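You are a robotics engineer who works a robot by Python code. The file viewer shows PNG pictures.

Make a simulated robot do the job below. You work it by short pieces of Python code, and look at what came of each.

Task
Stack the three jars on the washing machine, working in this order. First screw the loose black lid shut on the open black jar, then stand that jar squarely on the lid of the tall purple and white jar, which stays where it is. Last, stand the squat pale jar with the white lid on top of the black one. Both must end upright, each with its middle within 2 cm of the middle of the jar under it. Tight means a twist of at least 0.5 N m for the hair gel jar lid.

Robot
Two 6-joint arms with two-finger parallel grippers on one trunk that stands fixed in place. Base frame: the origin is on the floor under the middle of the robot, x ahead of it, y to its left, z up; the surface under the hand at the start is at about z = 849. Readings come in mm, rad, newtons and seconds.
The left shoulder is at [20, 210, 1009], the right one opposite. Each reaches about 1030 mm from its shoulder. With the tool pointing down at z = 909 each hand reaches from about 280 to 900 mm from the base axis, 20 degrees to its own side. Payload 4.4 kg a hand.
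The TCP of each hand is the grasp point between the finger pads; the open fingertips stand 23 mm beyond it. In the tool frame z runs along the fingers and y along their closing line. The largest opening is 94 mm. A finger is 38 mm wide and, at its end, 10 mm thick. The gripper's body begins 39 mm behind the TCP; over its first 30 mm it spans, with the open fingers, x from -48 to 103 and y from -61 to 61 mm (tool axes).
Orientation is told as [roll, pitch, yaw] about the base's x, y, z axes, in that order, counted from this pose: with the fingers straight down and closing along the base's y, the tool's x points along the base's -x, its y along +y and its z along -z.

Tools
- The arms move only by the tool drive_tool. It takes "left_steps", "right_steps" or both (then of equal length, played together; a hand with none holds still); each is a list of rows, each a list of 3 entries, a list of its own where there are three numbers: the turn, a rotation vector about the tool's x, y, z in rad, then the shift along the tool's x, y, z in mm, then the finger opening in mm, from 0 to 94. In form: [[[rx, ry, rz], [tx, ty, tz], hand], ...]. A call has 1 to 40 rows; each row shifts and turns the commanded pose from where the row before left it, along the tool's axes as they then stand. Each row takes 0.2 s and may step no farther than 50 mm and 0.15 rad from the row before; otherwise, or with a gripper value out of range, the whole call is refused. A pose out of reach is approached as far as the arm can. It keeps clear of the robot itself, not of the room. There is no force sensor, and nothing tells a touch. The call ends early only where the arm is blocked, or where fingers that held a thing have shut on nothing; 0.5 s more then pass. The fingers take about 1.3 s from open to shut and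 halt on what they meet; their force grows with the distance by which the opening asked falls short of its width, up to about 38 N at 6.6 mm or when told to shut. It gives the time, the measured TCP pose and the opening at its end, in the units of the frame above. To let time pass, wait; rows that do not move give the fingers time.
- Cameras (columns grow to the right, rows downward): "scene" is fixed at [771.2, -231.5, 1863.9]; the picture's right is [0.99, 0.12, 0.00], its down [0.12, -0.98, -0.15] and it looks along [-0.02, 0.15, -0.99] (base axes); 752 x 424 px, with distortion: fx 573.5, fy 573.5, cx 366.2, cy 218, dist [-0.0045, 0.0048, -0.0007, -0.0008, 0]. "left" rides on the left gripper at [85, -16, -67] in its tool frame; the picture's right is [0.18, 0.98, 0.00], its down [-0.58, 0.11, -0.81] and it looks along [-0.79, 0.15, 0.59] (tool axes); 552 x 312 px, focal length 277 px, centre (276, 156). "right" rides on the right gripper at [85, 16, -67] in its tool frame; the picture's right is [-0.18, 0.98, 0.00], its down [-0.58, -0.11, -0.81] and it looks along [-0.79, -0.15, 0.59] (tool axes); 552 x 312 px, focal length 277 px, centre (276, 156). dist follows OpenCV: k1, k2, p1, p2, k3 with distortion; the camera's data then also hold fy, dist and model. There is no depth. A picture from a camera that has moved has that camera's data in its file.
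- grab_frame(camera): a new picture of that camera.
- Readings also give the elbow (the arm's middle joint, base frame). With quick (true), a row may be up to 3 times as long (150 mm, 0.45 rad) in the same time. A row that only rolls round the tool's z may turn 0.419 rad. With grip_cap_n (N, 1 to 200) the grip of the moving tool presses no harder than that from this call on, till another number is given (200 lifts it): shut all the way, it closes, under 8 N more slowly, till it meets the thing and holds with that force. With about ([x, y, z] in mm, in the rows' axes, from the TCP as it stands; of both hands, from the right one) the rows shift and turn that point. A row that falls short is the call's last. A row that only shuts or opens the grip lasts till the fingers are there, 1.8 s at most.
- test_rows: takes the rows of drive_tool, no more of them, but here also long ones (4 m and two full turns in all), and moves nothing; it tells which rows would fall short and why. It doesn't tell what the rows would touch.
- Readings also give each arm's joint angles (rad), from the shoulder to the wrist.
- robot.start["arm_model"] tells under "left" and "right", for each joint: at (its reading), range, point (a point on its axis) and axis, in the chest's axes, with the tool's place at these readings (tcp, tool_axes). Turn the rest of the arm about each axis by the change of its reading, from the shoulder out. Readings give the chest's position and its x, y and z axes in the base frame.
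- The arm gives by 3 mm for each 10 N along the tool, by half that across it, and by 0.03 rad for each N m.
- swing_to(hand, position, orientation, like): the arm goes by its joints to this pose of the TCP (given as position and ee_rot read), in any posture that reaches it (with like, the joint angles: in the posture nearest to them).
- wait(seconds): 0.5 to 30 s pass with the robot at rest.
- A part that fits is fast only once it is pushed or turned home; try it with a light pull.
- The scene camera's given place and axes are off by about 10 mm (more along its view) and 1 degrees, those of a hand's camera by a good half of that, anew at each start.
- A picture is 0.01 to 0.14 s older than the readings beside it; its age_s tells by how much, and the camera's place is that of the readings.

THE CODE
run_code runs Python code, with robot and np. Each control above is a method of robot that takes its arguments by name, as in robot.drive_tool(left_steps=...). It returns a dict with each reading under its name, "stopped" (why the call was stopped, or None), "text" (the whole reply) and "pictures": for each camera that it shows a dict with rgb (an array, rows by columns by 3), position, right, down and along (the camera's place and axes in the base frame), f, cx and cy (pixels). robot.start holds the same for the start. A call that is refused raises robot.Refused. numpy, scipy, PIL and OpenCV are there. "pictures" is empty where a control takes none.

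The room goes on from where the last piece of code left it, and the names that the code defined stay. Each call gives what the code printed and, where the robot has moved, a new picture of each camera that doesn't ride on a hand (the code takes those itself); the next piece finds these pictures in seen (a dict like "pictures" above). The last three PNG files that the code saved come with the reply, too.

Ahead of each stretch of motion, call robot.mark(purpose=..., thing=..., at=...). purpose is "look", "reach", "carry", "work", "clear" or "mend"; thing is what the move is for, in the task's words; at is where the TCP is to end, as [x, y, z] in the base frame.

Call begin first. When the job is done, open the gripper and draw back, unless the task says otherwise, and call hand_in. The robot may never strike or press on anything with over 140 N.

Request:
begin()

```text
The code runs in /workdir/runs/start0.
t: 0.0
left_position: [527.7, 50.3, 1127.4]
left_ee_rot: [0.0, 0.0, -0.213]
left_width: 94.0
left_joint angles: [-0.576, 0.435, 0.0, 1.817, -0.326, 1.11, 0.543]
left_elbow: [215.0, 228.5, 1434.5]
right_position: [636.8, -390.4, 1152.6]
right_ee_rot: [0.0, 0.001, -0.211]
right_width: 94.3
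right_joint angles: [-0.01, 0.452, 0.0, 1.398, -0.361, 1.311, 0.319]
right_elbow: [261.4, -344.9, 1389.0]
chest position: [-0.0, -0.4, 1009.0]
chest axes: [[1.0, 0.0, 0.0], [0.0, 1.0, 0.0], [0.0, 0.0, 1.0]]
at 0 s; pictures: scene
```

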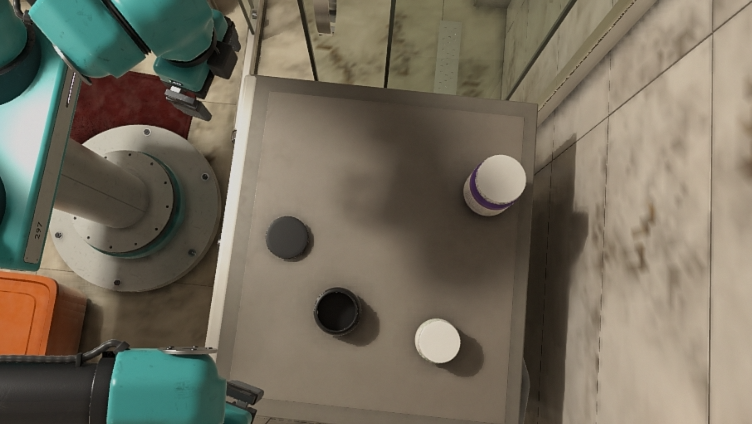

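```python
import cv2, json
from PIL import Image
print({k:v for k,v in robot.start.items() if k not in('pictures',)})
P={}
for c in ['scene','left','right']:
    r=robot.grab_frame(camera=c)
    p=r['pictures'][c]; P[c]=p
    print(c,{k:v for k,v in p.items() if k!='rgb'})
    im=Image.fromarray(p['rgb']); im=im.resize((im.width*2,im.height*2),Image.LANCZOS); im.save(f'{c}.png')
```

```text
{'stopped': None, 'text': 't: 0.0\nleft_position: [527.7, 50.3, 1127.4]\nleft_ee_rot: [0.0, 0.0, -0.213]\nleft_width: 94.0\nleft_joint angles: [-0.576, 0.435, 0.0, 1.817, -0.326, 1.11, 0.543]\nleft_elbow: [215.0, 228.5, 1434.5]\nright_position: [636.8, -390.4, 1152.6]\nright_ee_rot: [0.0, 0.001, -0.211]\nright_width: 94.3\nright_joint angles: [-0.01, 0.452, 0.0, 1.398, -0.361, 1.311, 0.319]\nright_elbow: [261.4, -344.9, 1389.0]\nchest position: [-0.0, -0.4, 1009.0]\nchest axes: [[1.0, 0.0, 0.0], [0.0, 1.0, 0.0], [0.0, 0.0, 1.0]]', 't': 0.0, 'left_position': [527.7, 50.3, 1127.4], 'left_ee_rot': [0.0, 0.0, -0.213], 'left_width': 94.0, 'left_joint angles': [-0.576, 0.435, 0.0, 1.817, -0.326, 1.11, 0.543], 'left_elbow': [215.0, 228.5, 1434.5], 'right_position': [636.8, -390.4, 1152.6], 'right_ee_rot': [0.0, 0.001, -0.211], 'right_width': 94.3, 'right_joint angles': [-0.01, 0.452, 0.0, 1.398, -0.361, 1.311, 0.319], 'right_elbow': [261.4, -344.9, 1389.0], 'chest position': [-0.0, -0.4, 1009.0], 'chest axes': [[1.0, 0.0, 0.0], [0.0, 1.0, 0.0], [0.0, 0.0, 1.0]], 'arm_model': {'left': {'at': [-0.57596, 0.43459, 0.0, 1.81602, -0.32673, 1.10951, 0.54245], 'range': [[-2.25147, 2.25147], [-1.46608, 2.05949], [0.0, 0.0], [0.03491, 2.56563], [-2.86234, 2.86234], [-2.00713, 2.00713], [-3.00197, 3.00197]], 'point': [[20.0, 148.4, -167.7], [20.0, 209.6, 0.0], [69.5, 223.0, 130.6], [216.3, 229.4, 425.9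], [315.2, 154.4, 407.9], [527.9, 51.3, 295.8], [527.9, 51.3, 225.8]], 'axis': [[0.0, 0.3429, 0.9394], [0.5447, 0.7878, -0.2876], [0.0, 0.0, 0.0], [0.5447, 0.7878, -0.2876], [-0.6522, 0.6135, 0.4453], [0.6851, 0.7285, -0.0002], [0.0002, 0.0, 1.0]], 'slides': [False, False, False, False, False, False, False], 'tcp': [527.8, 51.3, 118.8], 'tool_axes': [[-0.9776, 0.2107, 0.0002], [0.2107, 0.9776, -0.0001], [-0.0002, 0.0, -1.0]]}, 'right': {'at': [-0.0103, 0.45274, 0.0, 1.39783, -0.36198, 1.31144, 0.3194], 'range': [[-2.25147, 2.25147], [-1.46608, 2.05949], [0.0, 0.0], [0.03491, 2.56563], [-2.86234, 2.86234], [-2.00713, 2.00713], [-3.00197, 3.00197]], 'point': [[20.0, -148.4, -167.7], [20.0, -209.6, 0.0], [81.4, -252.3, 118.7], [261.4, -345.3, 379.0], [386.7, -346.4, 385.7], [636.3, -390.4, 321.2], [636.4, -390.4, 251.2]], 'axis': [[0.0, 0.3429, -0.9394], [-0.0103, 0.9393, 0.3429], [0.0, 0.0, 0.0], [-0.0103, 0.9393, 0.3429], [0.9611, 0.104, -0.256], [-0.1074, 0.9942, 0.0005], [0.0004, 0.0006, -1.0]], 'slides': [False, False, False, False, False, False, False], 'tcp': [636.4, -390.3, 144.2], 'tool_axes': [[-0.9777, 0.2102, -0.0003], [0.2102, 0.9777, 0.0006], [0.0004, 0.0006, -1.0]]}}}
scene {'position': array([ 771.2, -231.5, 1863.9]), 'right': array([0.9931, 0.117 , 0.    ]), 'down': array([ 0.1156, -0.9814, -0.1535]), 'along': array([-0.018 ,  0.1524, -0.9881]), 'f': 573.5, 'cx': 366.2, 'cy': 218.0, 'fy': 573.5, 'dist': array([-0.0045,  0.0048, -0.0007, -0.0008,  0.    ]), 'model': 'radial', 'age_s': 0.088}
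left {'position': array([ 441. ,   51.6, 1195.9]), 'right': array([2.810e-02, 9.996e-01, 6.000e-04]), 'down': array([ 0.5921, -0.0171,  0.8057]), 'along': array([ 0.8054, -0.0223, -0.5923]), 'f': 276.7, 'cx': 276.0, 'cy': 156.0, 'age_s': 0.085}
right {'position': array([ 557.5, -357.3, 1220.1]), 'right': array([0.3872, 0.9221, 0.0011]), 'down': array([ 0.5455, -0.23  ,  0.8059]), 'along': array([ 0.7434, -0.3115, -0.592 ]), 'f': 276.7, 'cx': 276.0, 'cy': 156.0, 'age_s': 0.121}
at 0 s; pictures: scene.png, left.png, right.png
```

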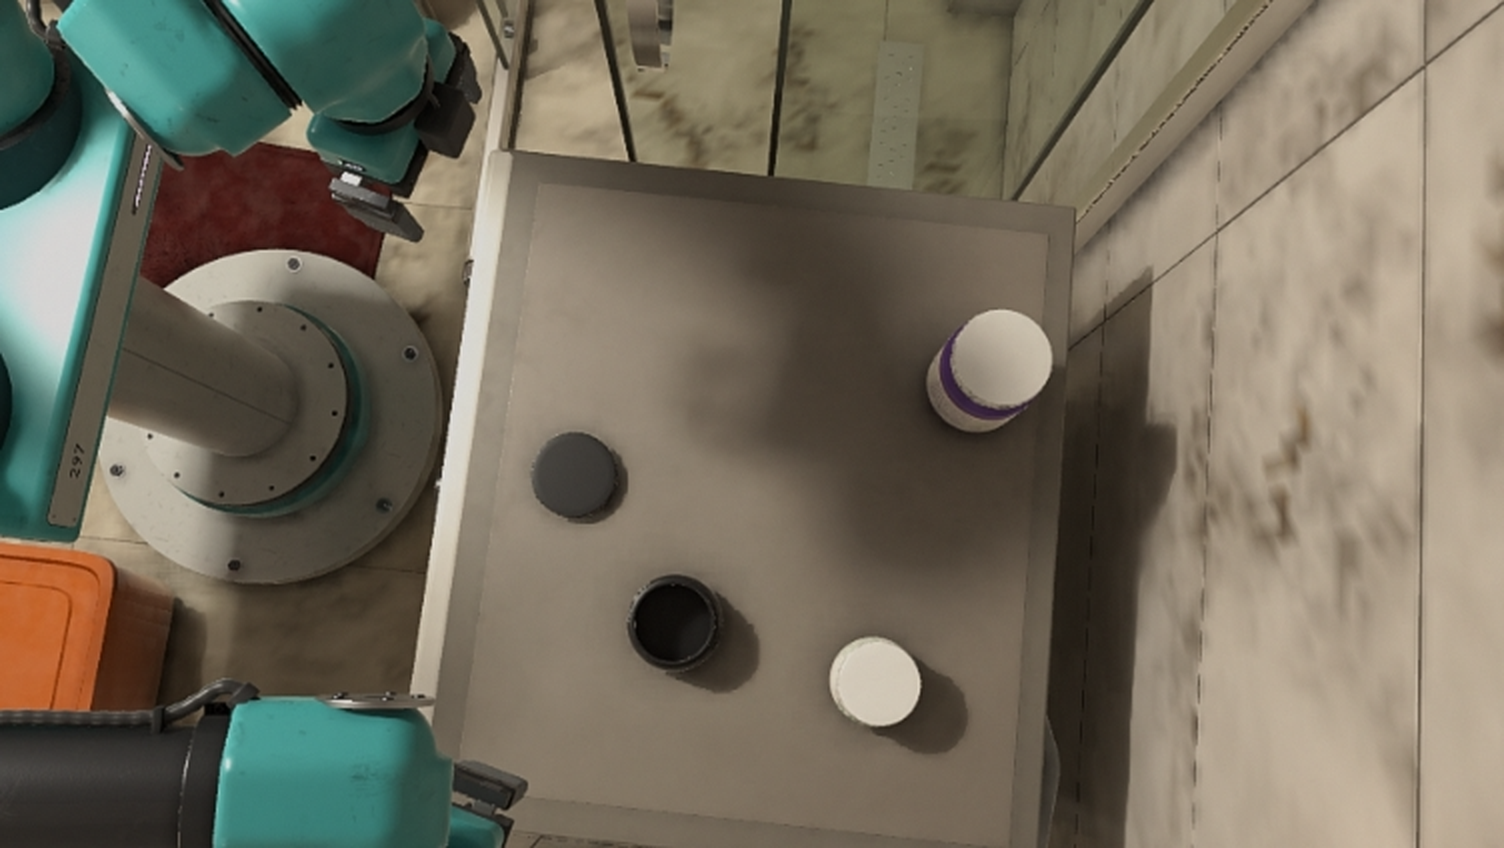

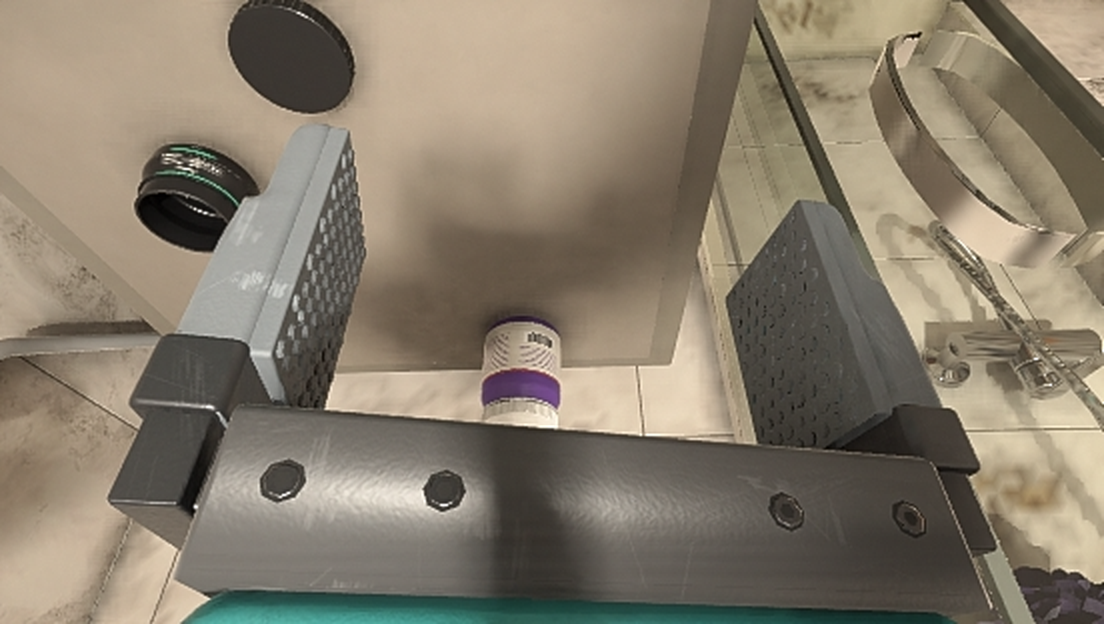

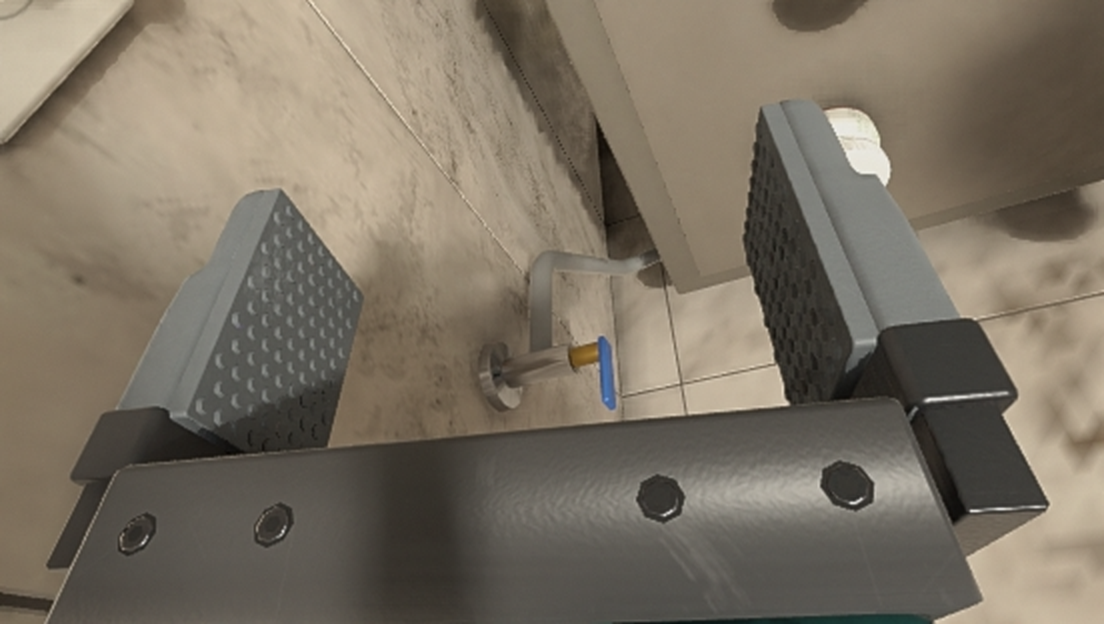

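```python
from PIL import ImageDraw
def ray(p,u,v):
    x=(u-p['cx'])/p['f']; y=(v-p['cy'])/p.get('fy',p['f'])
    if 'dist' in p:
        K=np.array([[p['f'],0,p['cx']],[0,p['fy'],p['cy']],[0,0,1.]])
        x,y=cv2.undistortPoints(np.array([[[u,v]]],float),K,np.array(p['dist']))[0,0]
    d=np.array(p['along'])+x*np.array(p['right'])+y*np.array(p['down'])
    return np.array(p['position'],float),d/np.linalg.norm(d)
def hit(p,u,v,z):
    o,d=ray(p,u,v); return o+d*(z-o[2])/d[2]
def proj(p,X):
    X=np.atleast_2d(X)-p['position']
    c=np.stack([X@p['right'],X@p['down'],X@p['along']],1)
    x=c[:,0]/c[:,2]; y=c[:,1]/c[:,2]
    if 'dist' in p:
        k1,k2,p1,p2,k3=p['dist']; r2=x*x+y*y; s=1+k1*r2+k2*r2*r2
        x,y=x*s+2*p1*x*y+p2*(r2+2*x*x), y*s+p1*(r2+2*y*y)+2*p2*x*y
    return np.stack([p['cx']+p['f']*x,p['cy']+p.get('fy',p['f'])*y],1)
def crop(p,box,s=8,gamma=1.0,curves=(),grid=True):
    a=p['rgb']; a=(255*(a/255.)**gamma).astype(np.uint8)
    im=Image.fromarray(a).crop(box); im=im.resize((im.width*s,im.height*s),Image.BICUBIC)
    d=ImageDraw.Draw(im)
    if grid:
        for u in range((box[0]+9)//10*10,box[2],10):
            x=(u-box[0]+.5)*s; d.line([(x,0),(x,6)],fill='red'); d.text((x+2,4),str(u),fill='red')
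        for v in range((box[1]+9)//10*10,box[3],10):
            y=(v-box[1]+.5)*s; d.line([(0,y),(6,y)],fill='red'); d.text((8,y-5),str(v),fill='red')
    for pts,col in curves:
        q=(proj(p,pts)-np.array(box[:2])+.5)*s
        for x,y in q: d.ellipse([x-1,y-1,x+1,y+1],fill=col)
    return im
def montage(ims,cols):
    w=max(i.width for i in ims);h=max(i.height for i in ims);rows=(len(ims)+cols-1)//cols
    M=Image.new('RGB',(w*cols,h*rows))
    for k,i in enumerate(ims): M.paste(i,((k%cols)*w,(k//cols)*h))
    return M
S=P['scene']
montage([crop(S,(250,200,330,280),gamma=.6),crop(S,(297,272,377,352),gamma=.6),crop(S,(398,302,478,382),gamma=2),crop(S,(455,145,535,225))],2).save('a.png')
L=P['left']
montage([crop(L,(105,0,185,80),gamma=.6),crop(L,(60,60,140,140),gamma=.6),crop(L,(220,145,300,225)),crop(P['right'],(390,35,470,115),gamma=2)],2).save('b.png')
for n,(u,v),z in [('lid',(287.5,237.5),865),('jar',(337,311.5),900),('pale',(439,341),900),('purple',(501,179),980),('purpleb',(488,192),849)]:
    print(n,hit(S,u,v,z))
```

```text
lid [ 620.03422901 -127.95432321  865.        ]
jar [ 723.91479367 -244.45954501  900.        ]
pale [ 896.78087254 -272.48785903  900.        ]
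purple [959.01485227  -8.5012941  980.        ]
purpleb [965.47561879  -2.12454431 849.        ]
at 0 s; pictures: a.png, b.png
```

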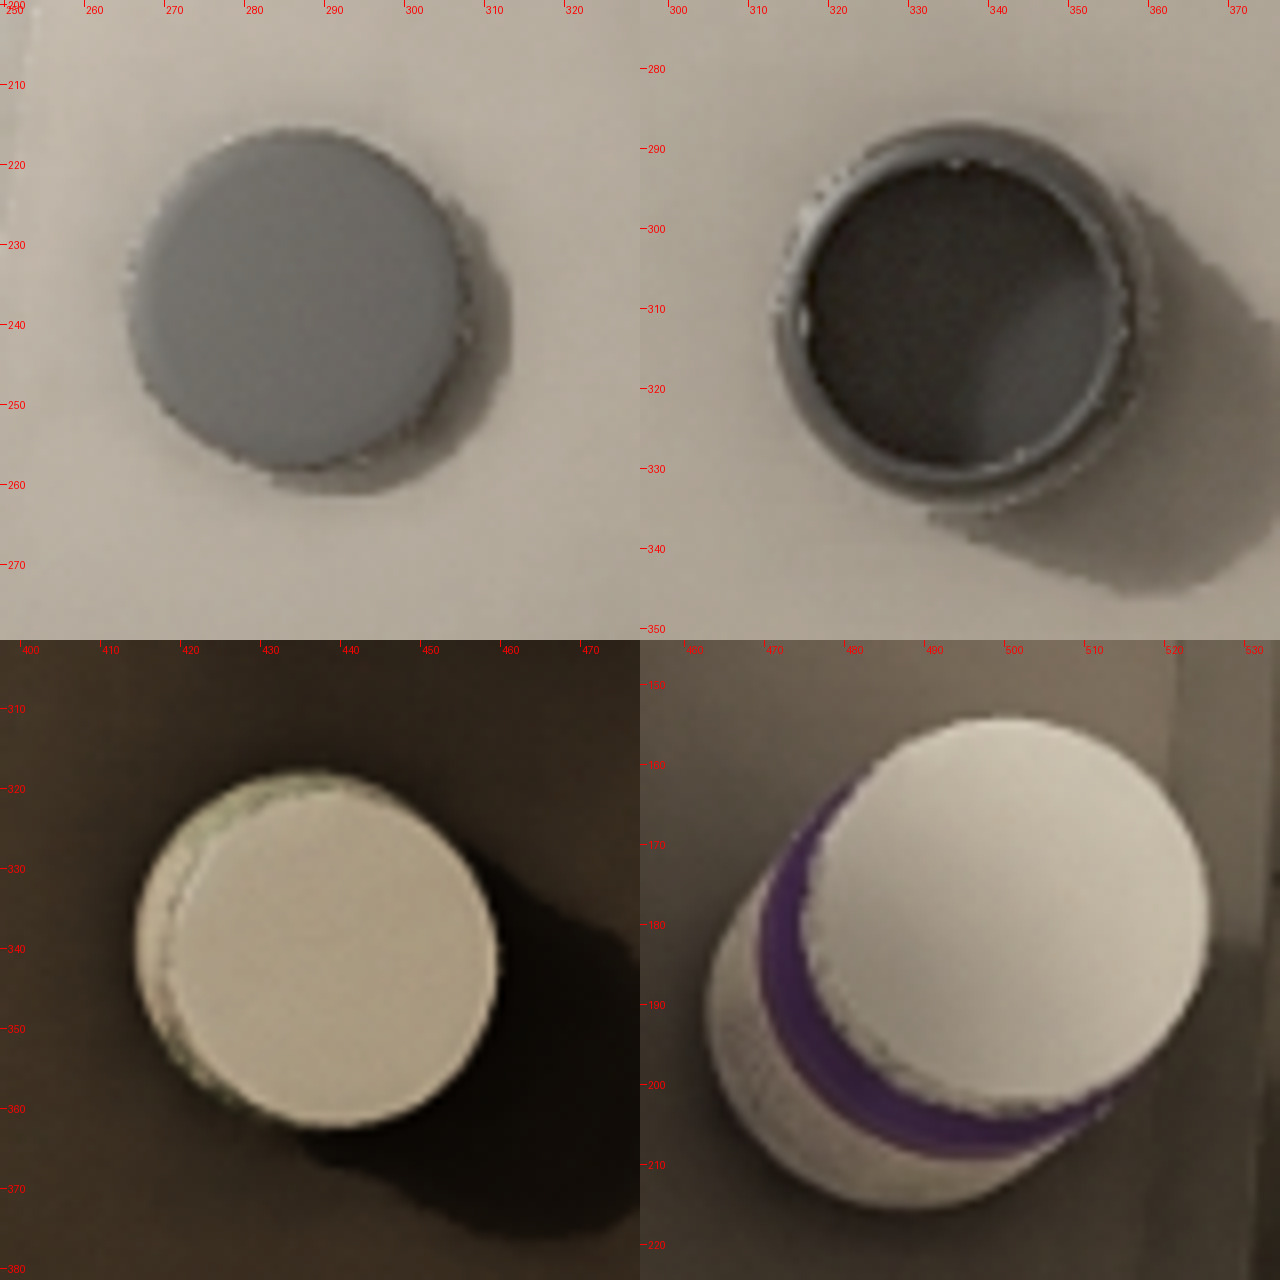

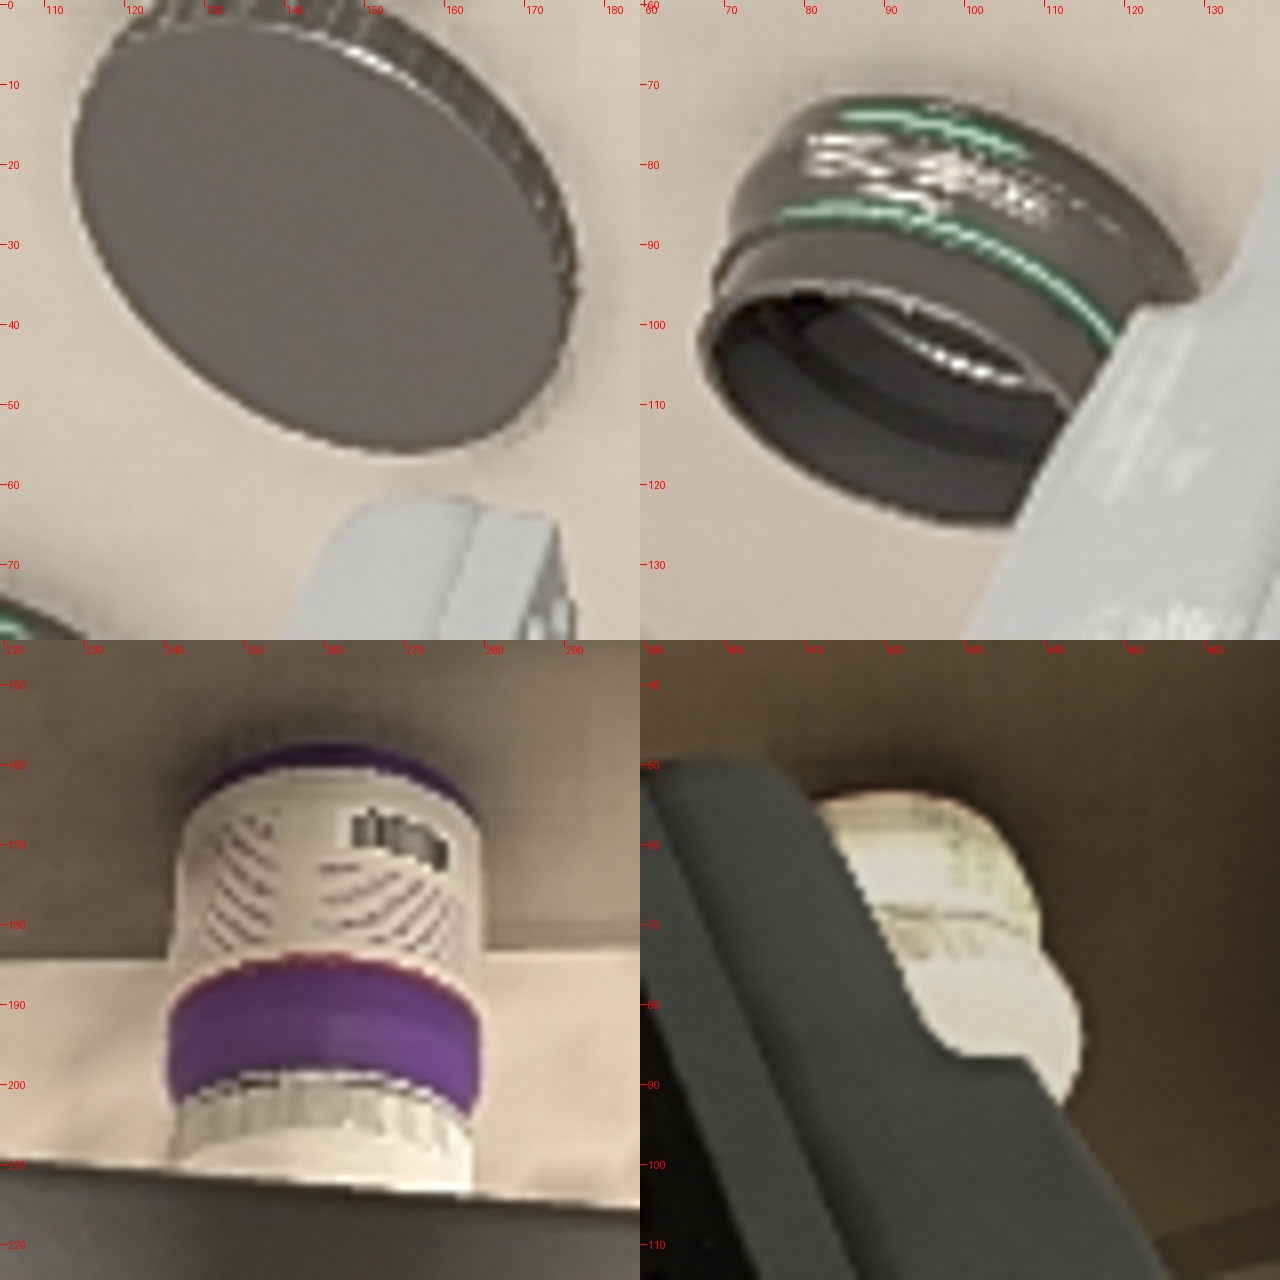

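```python
from scipy.spatial.transform import Rotation as Ro, Slerp
from scipy.optimize import least_squares
np.set_printoptions(precision=3,suppress=True,linewidth=160)
R0=np.diag([-1.,1,-1])
def Rrpy(r): return Ro.from_euler('xyz',r).as_matrix()@R0
def rpy(R): return Ro.from_matrix(R@R0).as_euler('xyz')
AM=robot.start['arm_model']; CH=np.array(robot.start['chest position'])
def fk(h,q,pts=False):
    m=AM[h]; R=np.eye(3); t=np.zeros(3); out=[]
    for i in range(7):
        a=np.array(m['axis'][i]); p=np.array(m['point'][i]); out.append(R@p+t+CH)
        if np.linalg.norm(a)<.5: continue
        Ri=Ro.from_rotvec(a/np.linalg.norm(a)*(q[i]-m['at'][i])).as_matrix()
        t=t+R@(p-Ri@p); R=R@Ri
    X=R@np.array(m['tcp'])+t+CH; RR=R@Ro.from_matrix(np.array(m['tool_axes']).T).as_matrix()
    return (X,RR,out) if pts else (X,RR)
IDX=[0,1,3,4,5,6]
def ik(h,X,R,q0,lim=True):
    rg=np.array(AM[h]['range'])[IDX]
    def full(v): q=np.zeros(7); q[IDX]=v; return q
    def f(v):
        x,r=fk(h,full(v)); return np.r_[x-X,200*Ro.from_matrix(r.T@R).as_rotvec()]
    v0=np.array(q0)[IDX]
    if lim: s=least_squares(f,np.clip(v0,rg[:,0]+1e-4,rg[:,1]-1e-4),bounds=(rg[:,0],rg[:,1]))
    else: s=least_squares(f,v0)
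    return full(s.x),np.linalg.norm(s.fun)
st=robot.start
def pose(r,h): return np.array(r[h+'_position']),Rrpy(r[h+'_ee_rot'])
def seg(a,b,n=30): return np.linspace(a,b,n)
def boxpts(lo,hi,n=25):
    o=[]
    for i in range(3):
        j,k=[a for a in range(3) if a!=i]
        for a in(lo[j],hi[j]):
            for b in (lo[k],hi[k]):
                p=np.zeros((n,3));p[:,i]=np.linspace(lo[i],hi[i],n);p[:,j]=a;p[:,k]=b;o.append(p)
    return np.vstack(o)
ims=[]
for h in['left','right']:
    X,R=pose(st,h)
    cv=[(boxpts([-19,47,-39],[19,57,23])@R.T+X,'red'),(boxpts([-19,-57,-39],[19,-47,23])@R.T+X,'red')]
    ims.append(crop(P[h],(0,0,552,312),s=3,curves=cv,grid=False))
montage(ims,1).save('a.png')
ims=[]
for h,bx in[('left',(110,0,270,140)),('right',(150,320,310,424))]:
    X,R=pose(st,h)
    cv=[(boxpts([-19,47,-39],[19,57,23])@R.T+X,'red'),(boxpts([-19,-57,-39],[19,-47,23])@R.T+X,'red'),(boxpts([-48,-61,-69],[103,61,-39])@R.T+X,'yellow')]
    ims.append(crop(S,bx,s=6,gamma=.7,curves=cv))
montage(ims,2).save('b.png')
```

```text
at 0 s; pictures: a.png, b.png
```

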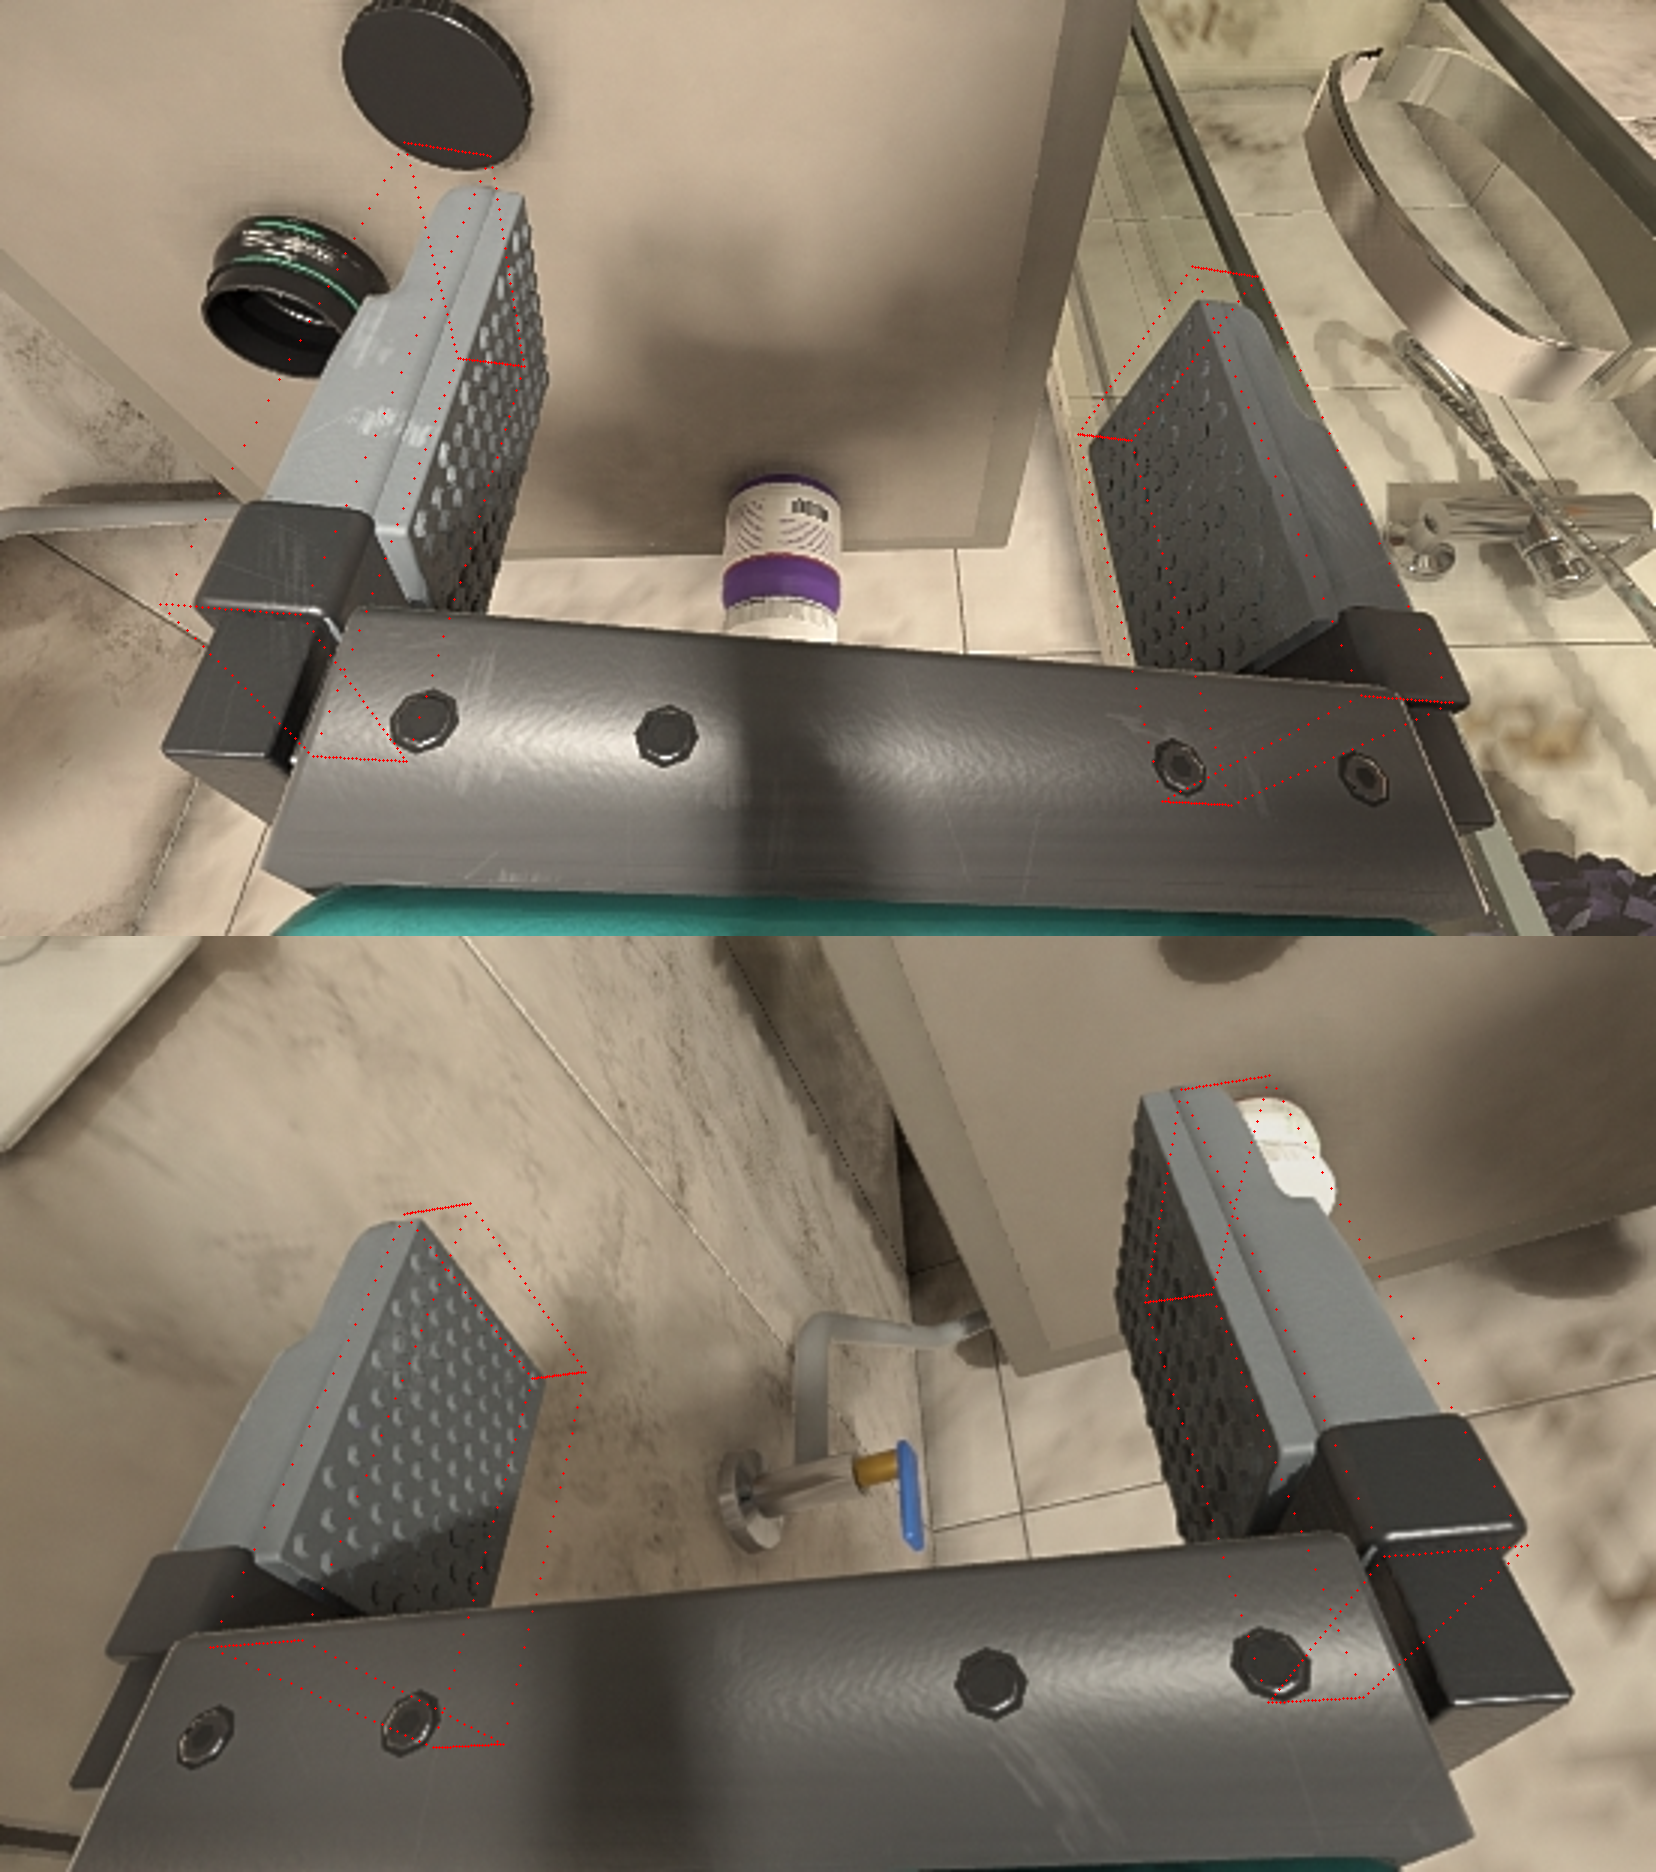

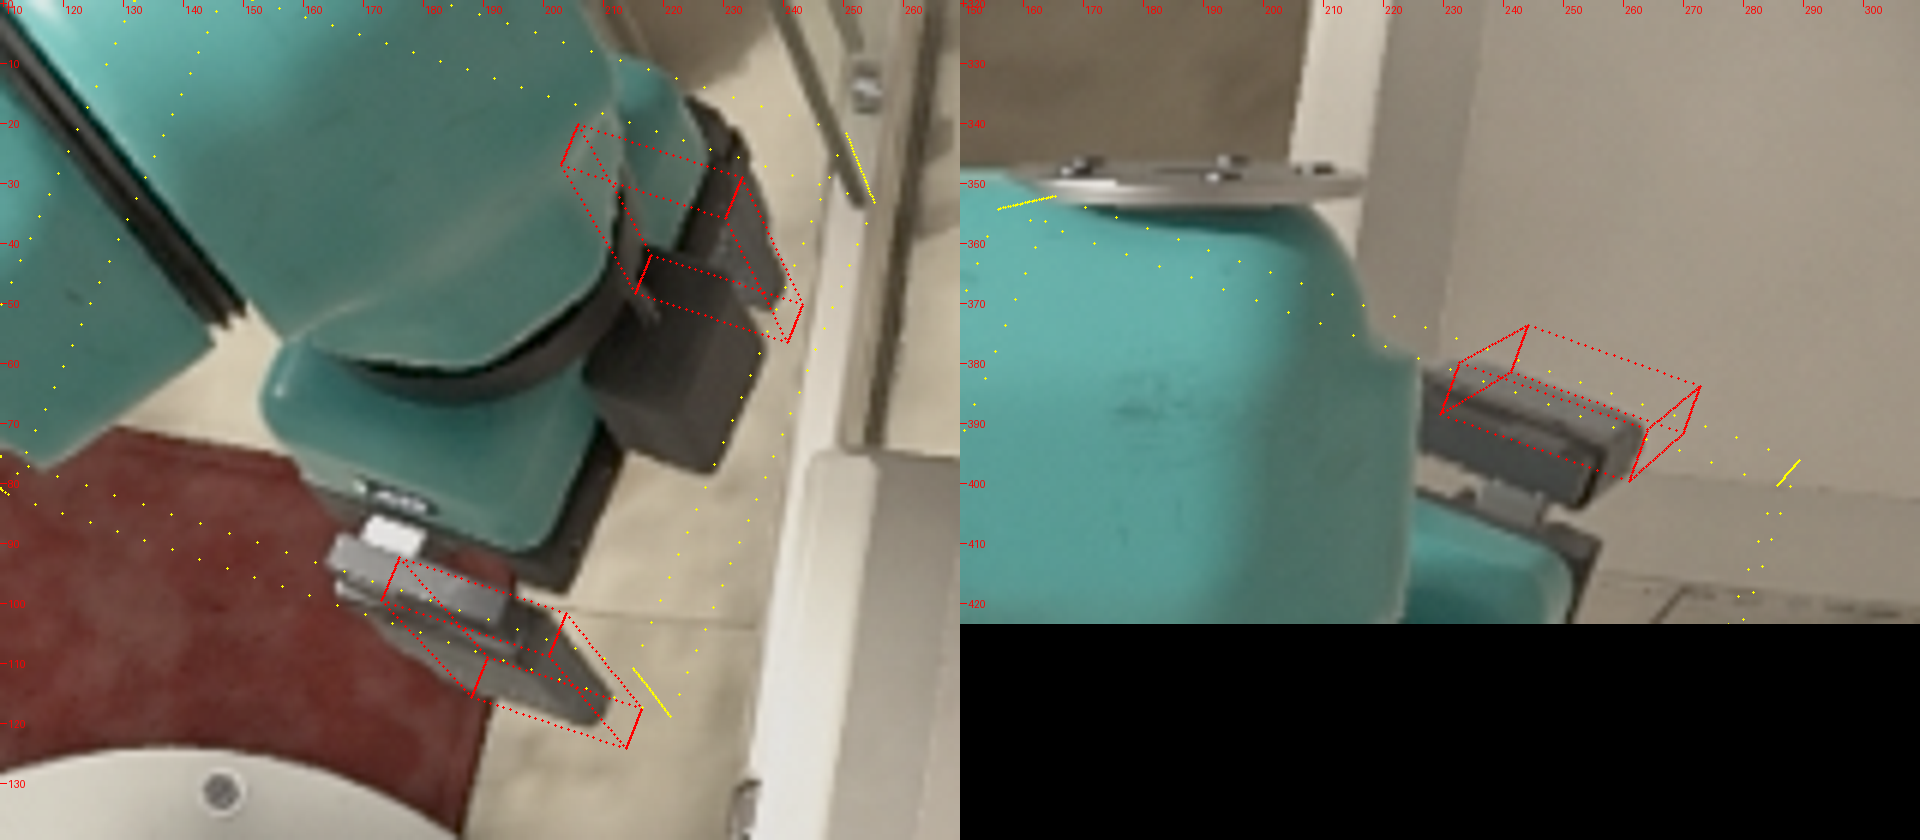

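```python
F3={'left':{'tp-':(524,195),'tm-':(549,380),'bp-':(411,541),'tp+':(1198,300),'tm+':(1089,448),'bp+':(1322,622),'B1-':(424,720),'B2-':(666,736),'B2+':(1180,766),'B1+':(1364,778),'rt-':(357,607),'rt+':(1400,690)},
'right':{'tp-':(420,284),'tm-':(546,443),'bp-':(280,626),'tp+':(1143,161),'tm+':(1117,365),'bp+':(1281,516),'B1-':(205,801),'B2-':(410,787),'B2+':(990,748),'B1+':(1270,727),'rt-':(178,703),'rt+':(1350,598)}}
FE={h:{k:np.array(v)/3-.5 for k,v in F3[h].items()} for h in F3}
def showfe(h,p,fe):
    ims=[]
    for k,(u,v) in fe.items():
        b=(int(u)-14,int(v)-14,int(u)+16,int(v)+16)
        im=crop(p,b,s=12,gamma=.7); d=ImageDraw.Draw(im); x,y=(u-b[0]+.5)*12,(v-b[1]+.5)*12
        d.ellipse([x-2,y-2,x+2,y+2],fill='yellow'); d.text((200,340),f'{k} {u:.1f} {v:.1f}',fill='red'); ims.append(im)
    return montage(ims,4)
showfe('left',P['left'],FE['left']).save('a.png');showfe('right',P['right'],FE['right']).save('b.png')
```

```text
at 0 s; pictures: a.png, b.png
```

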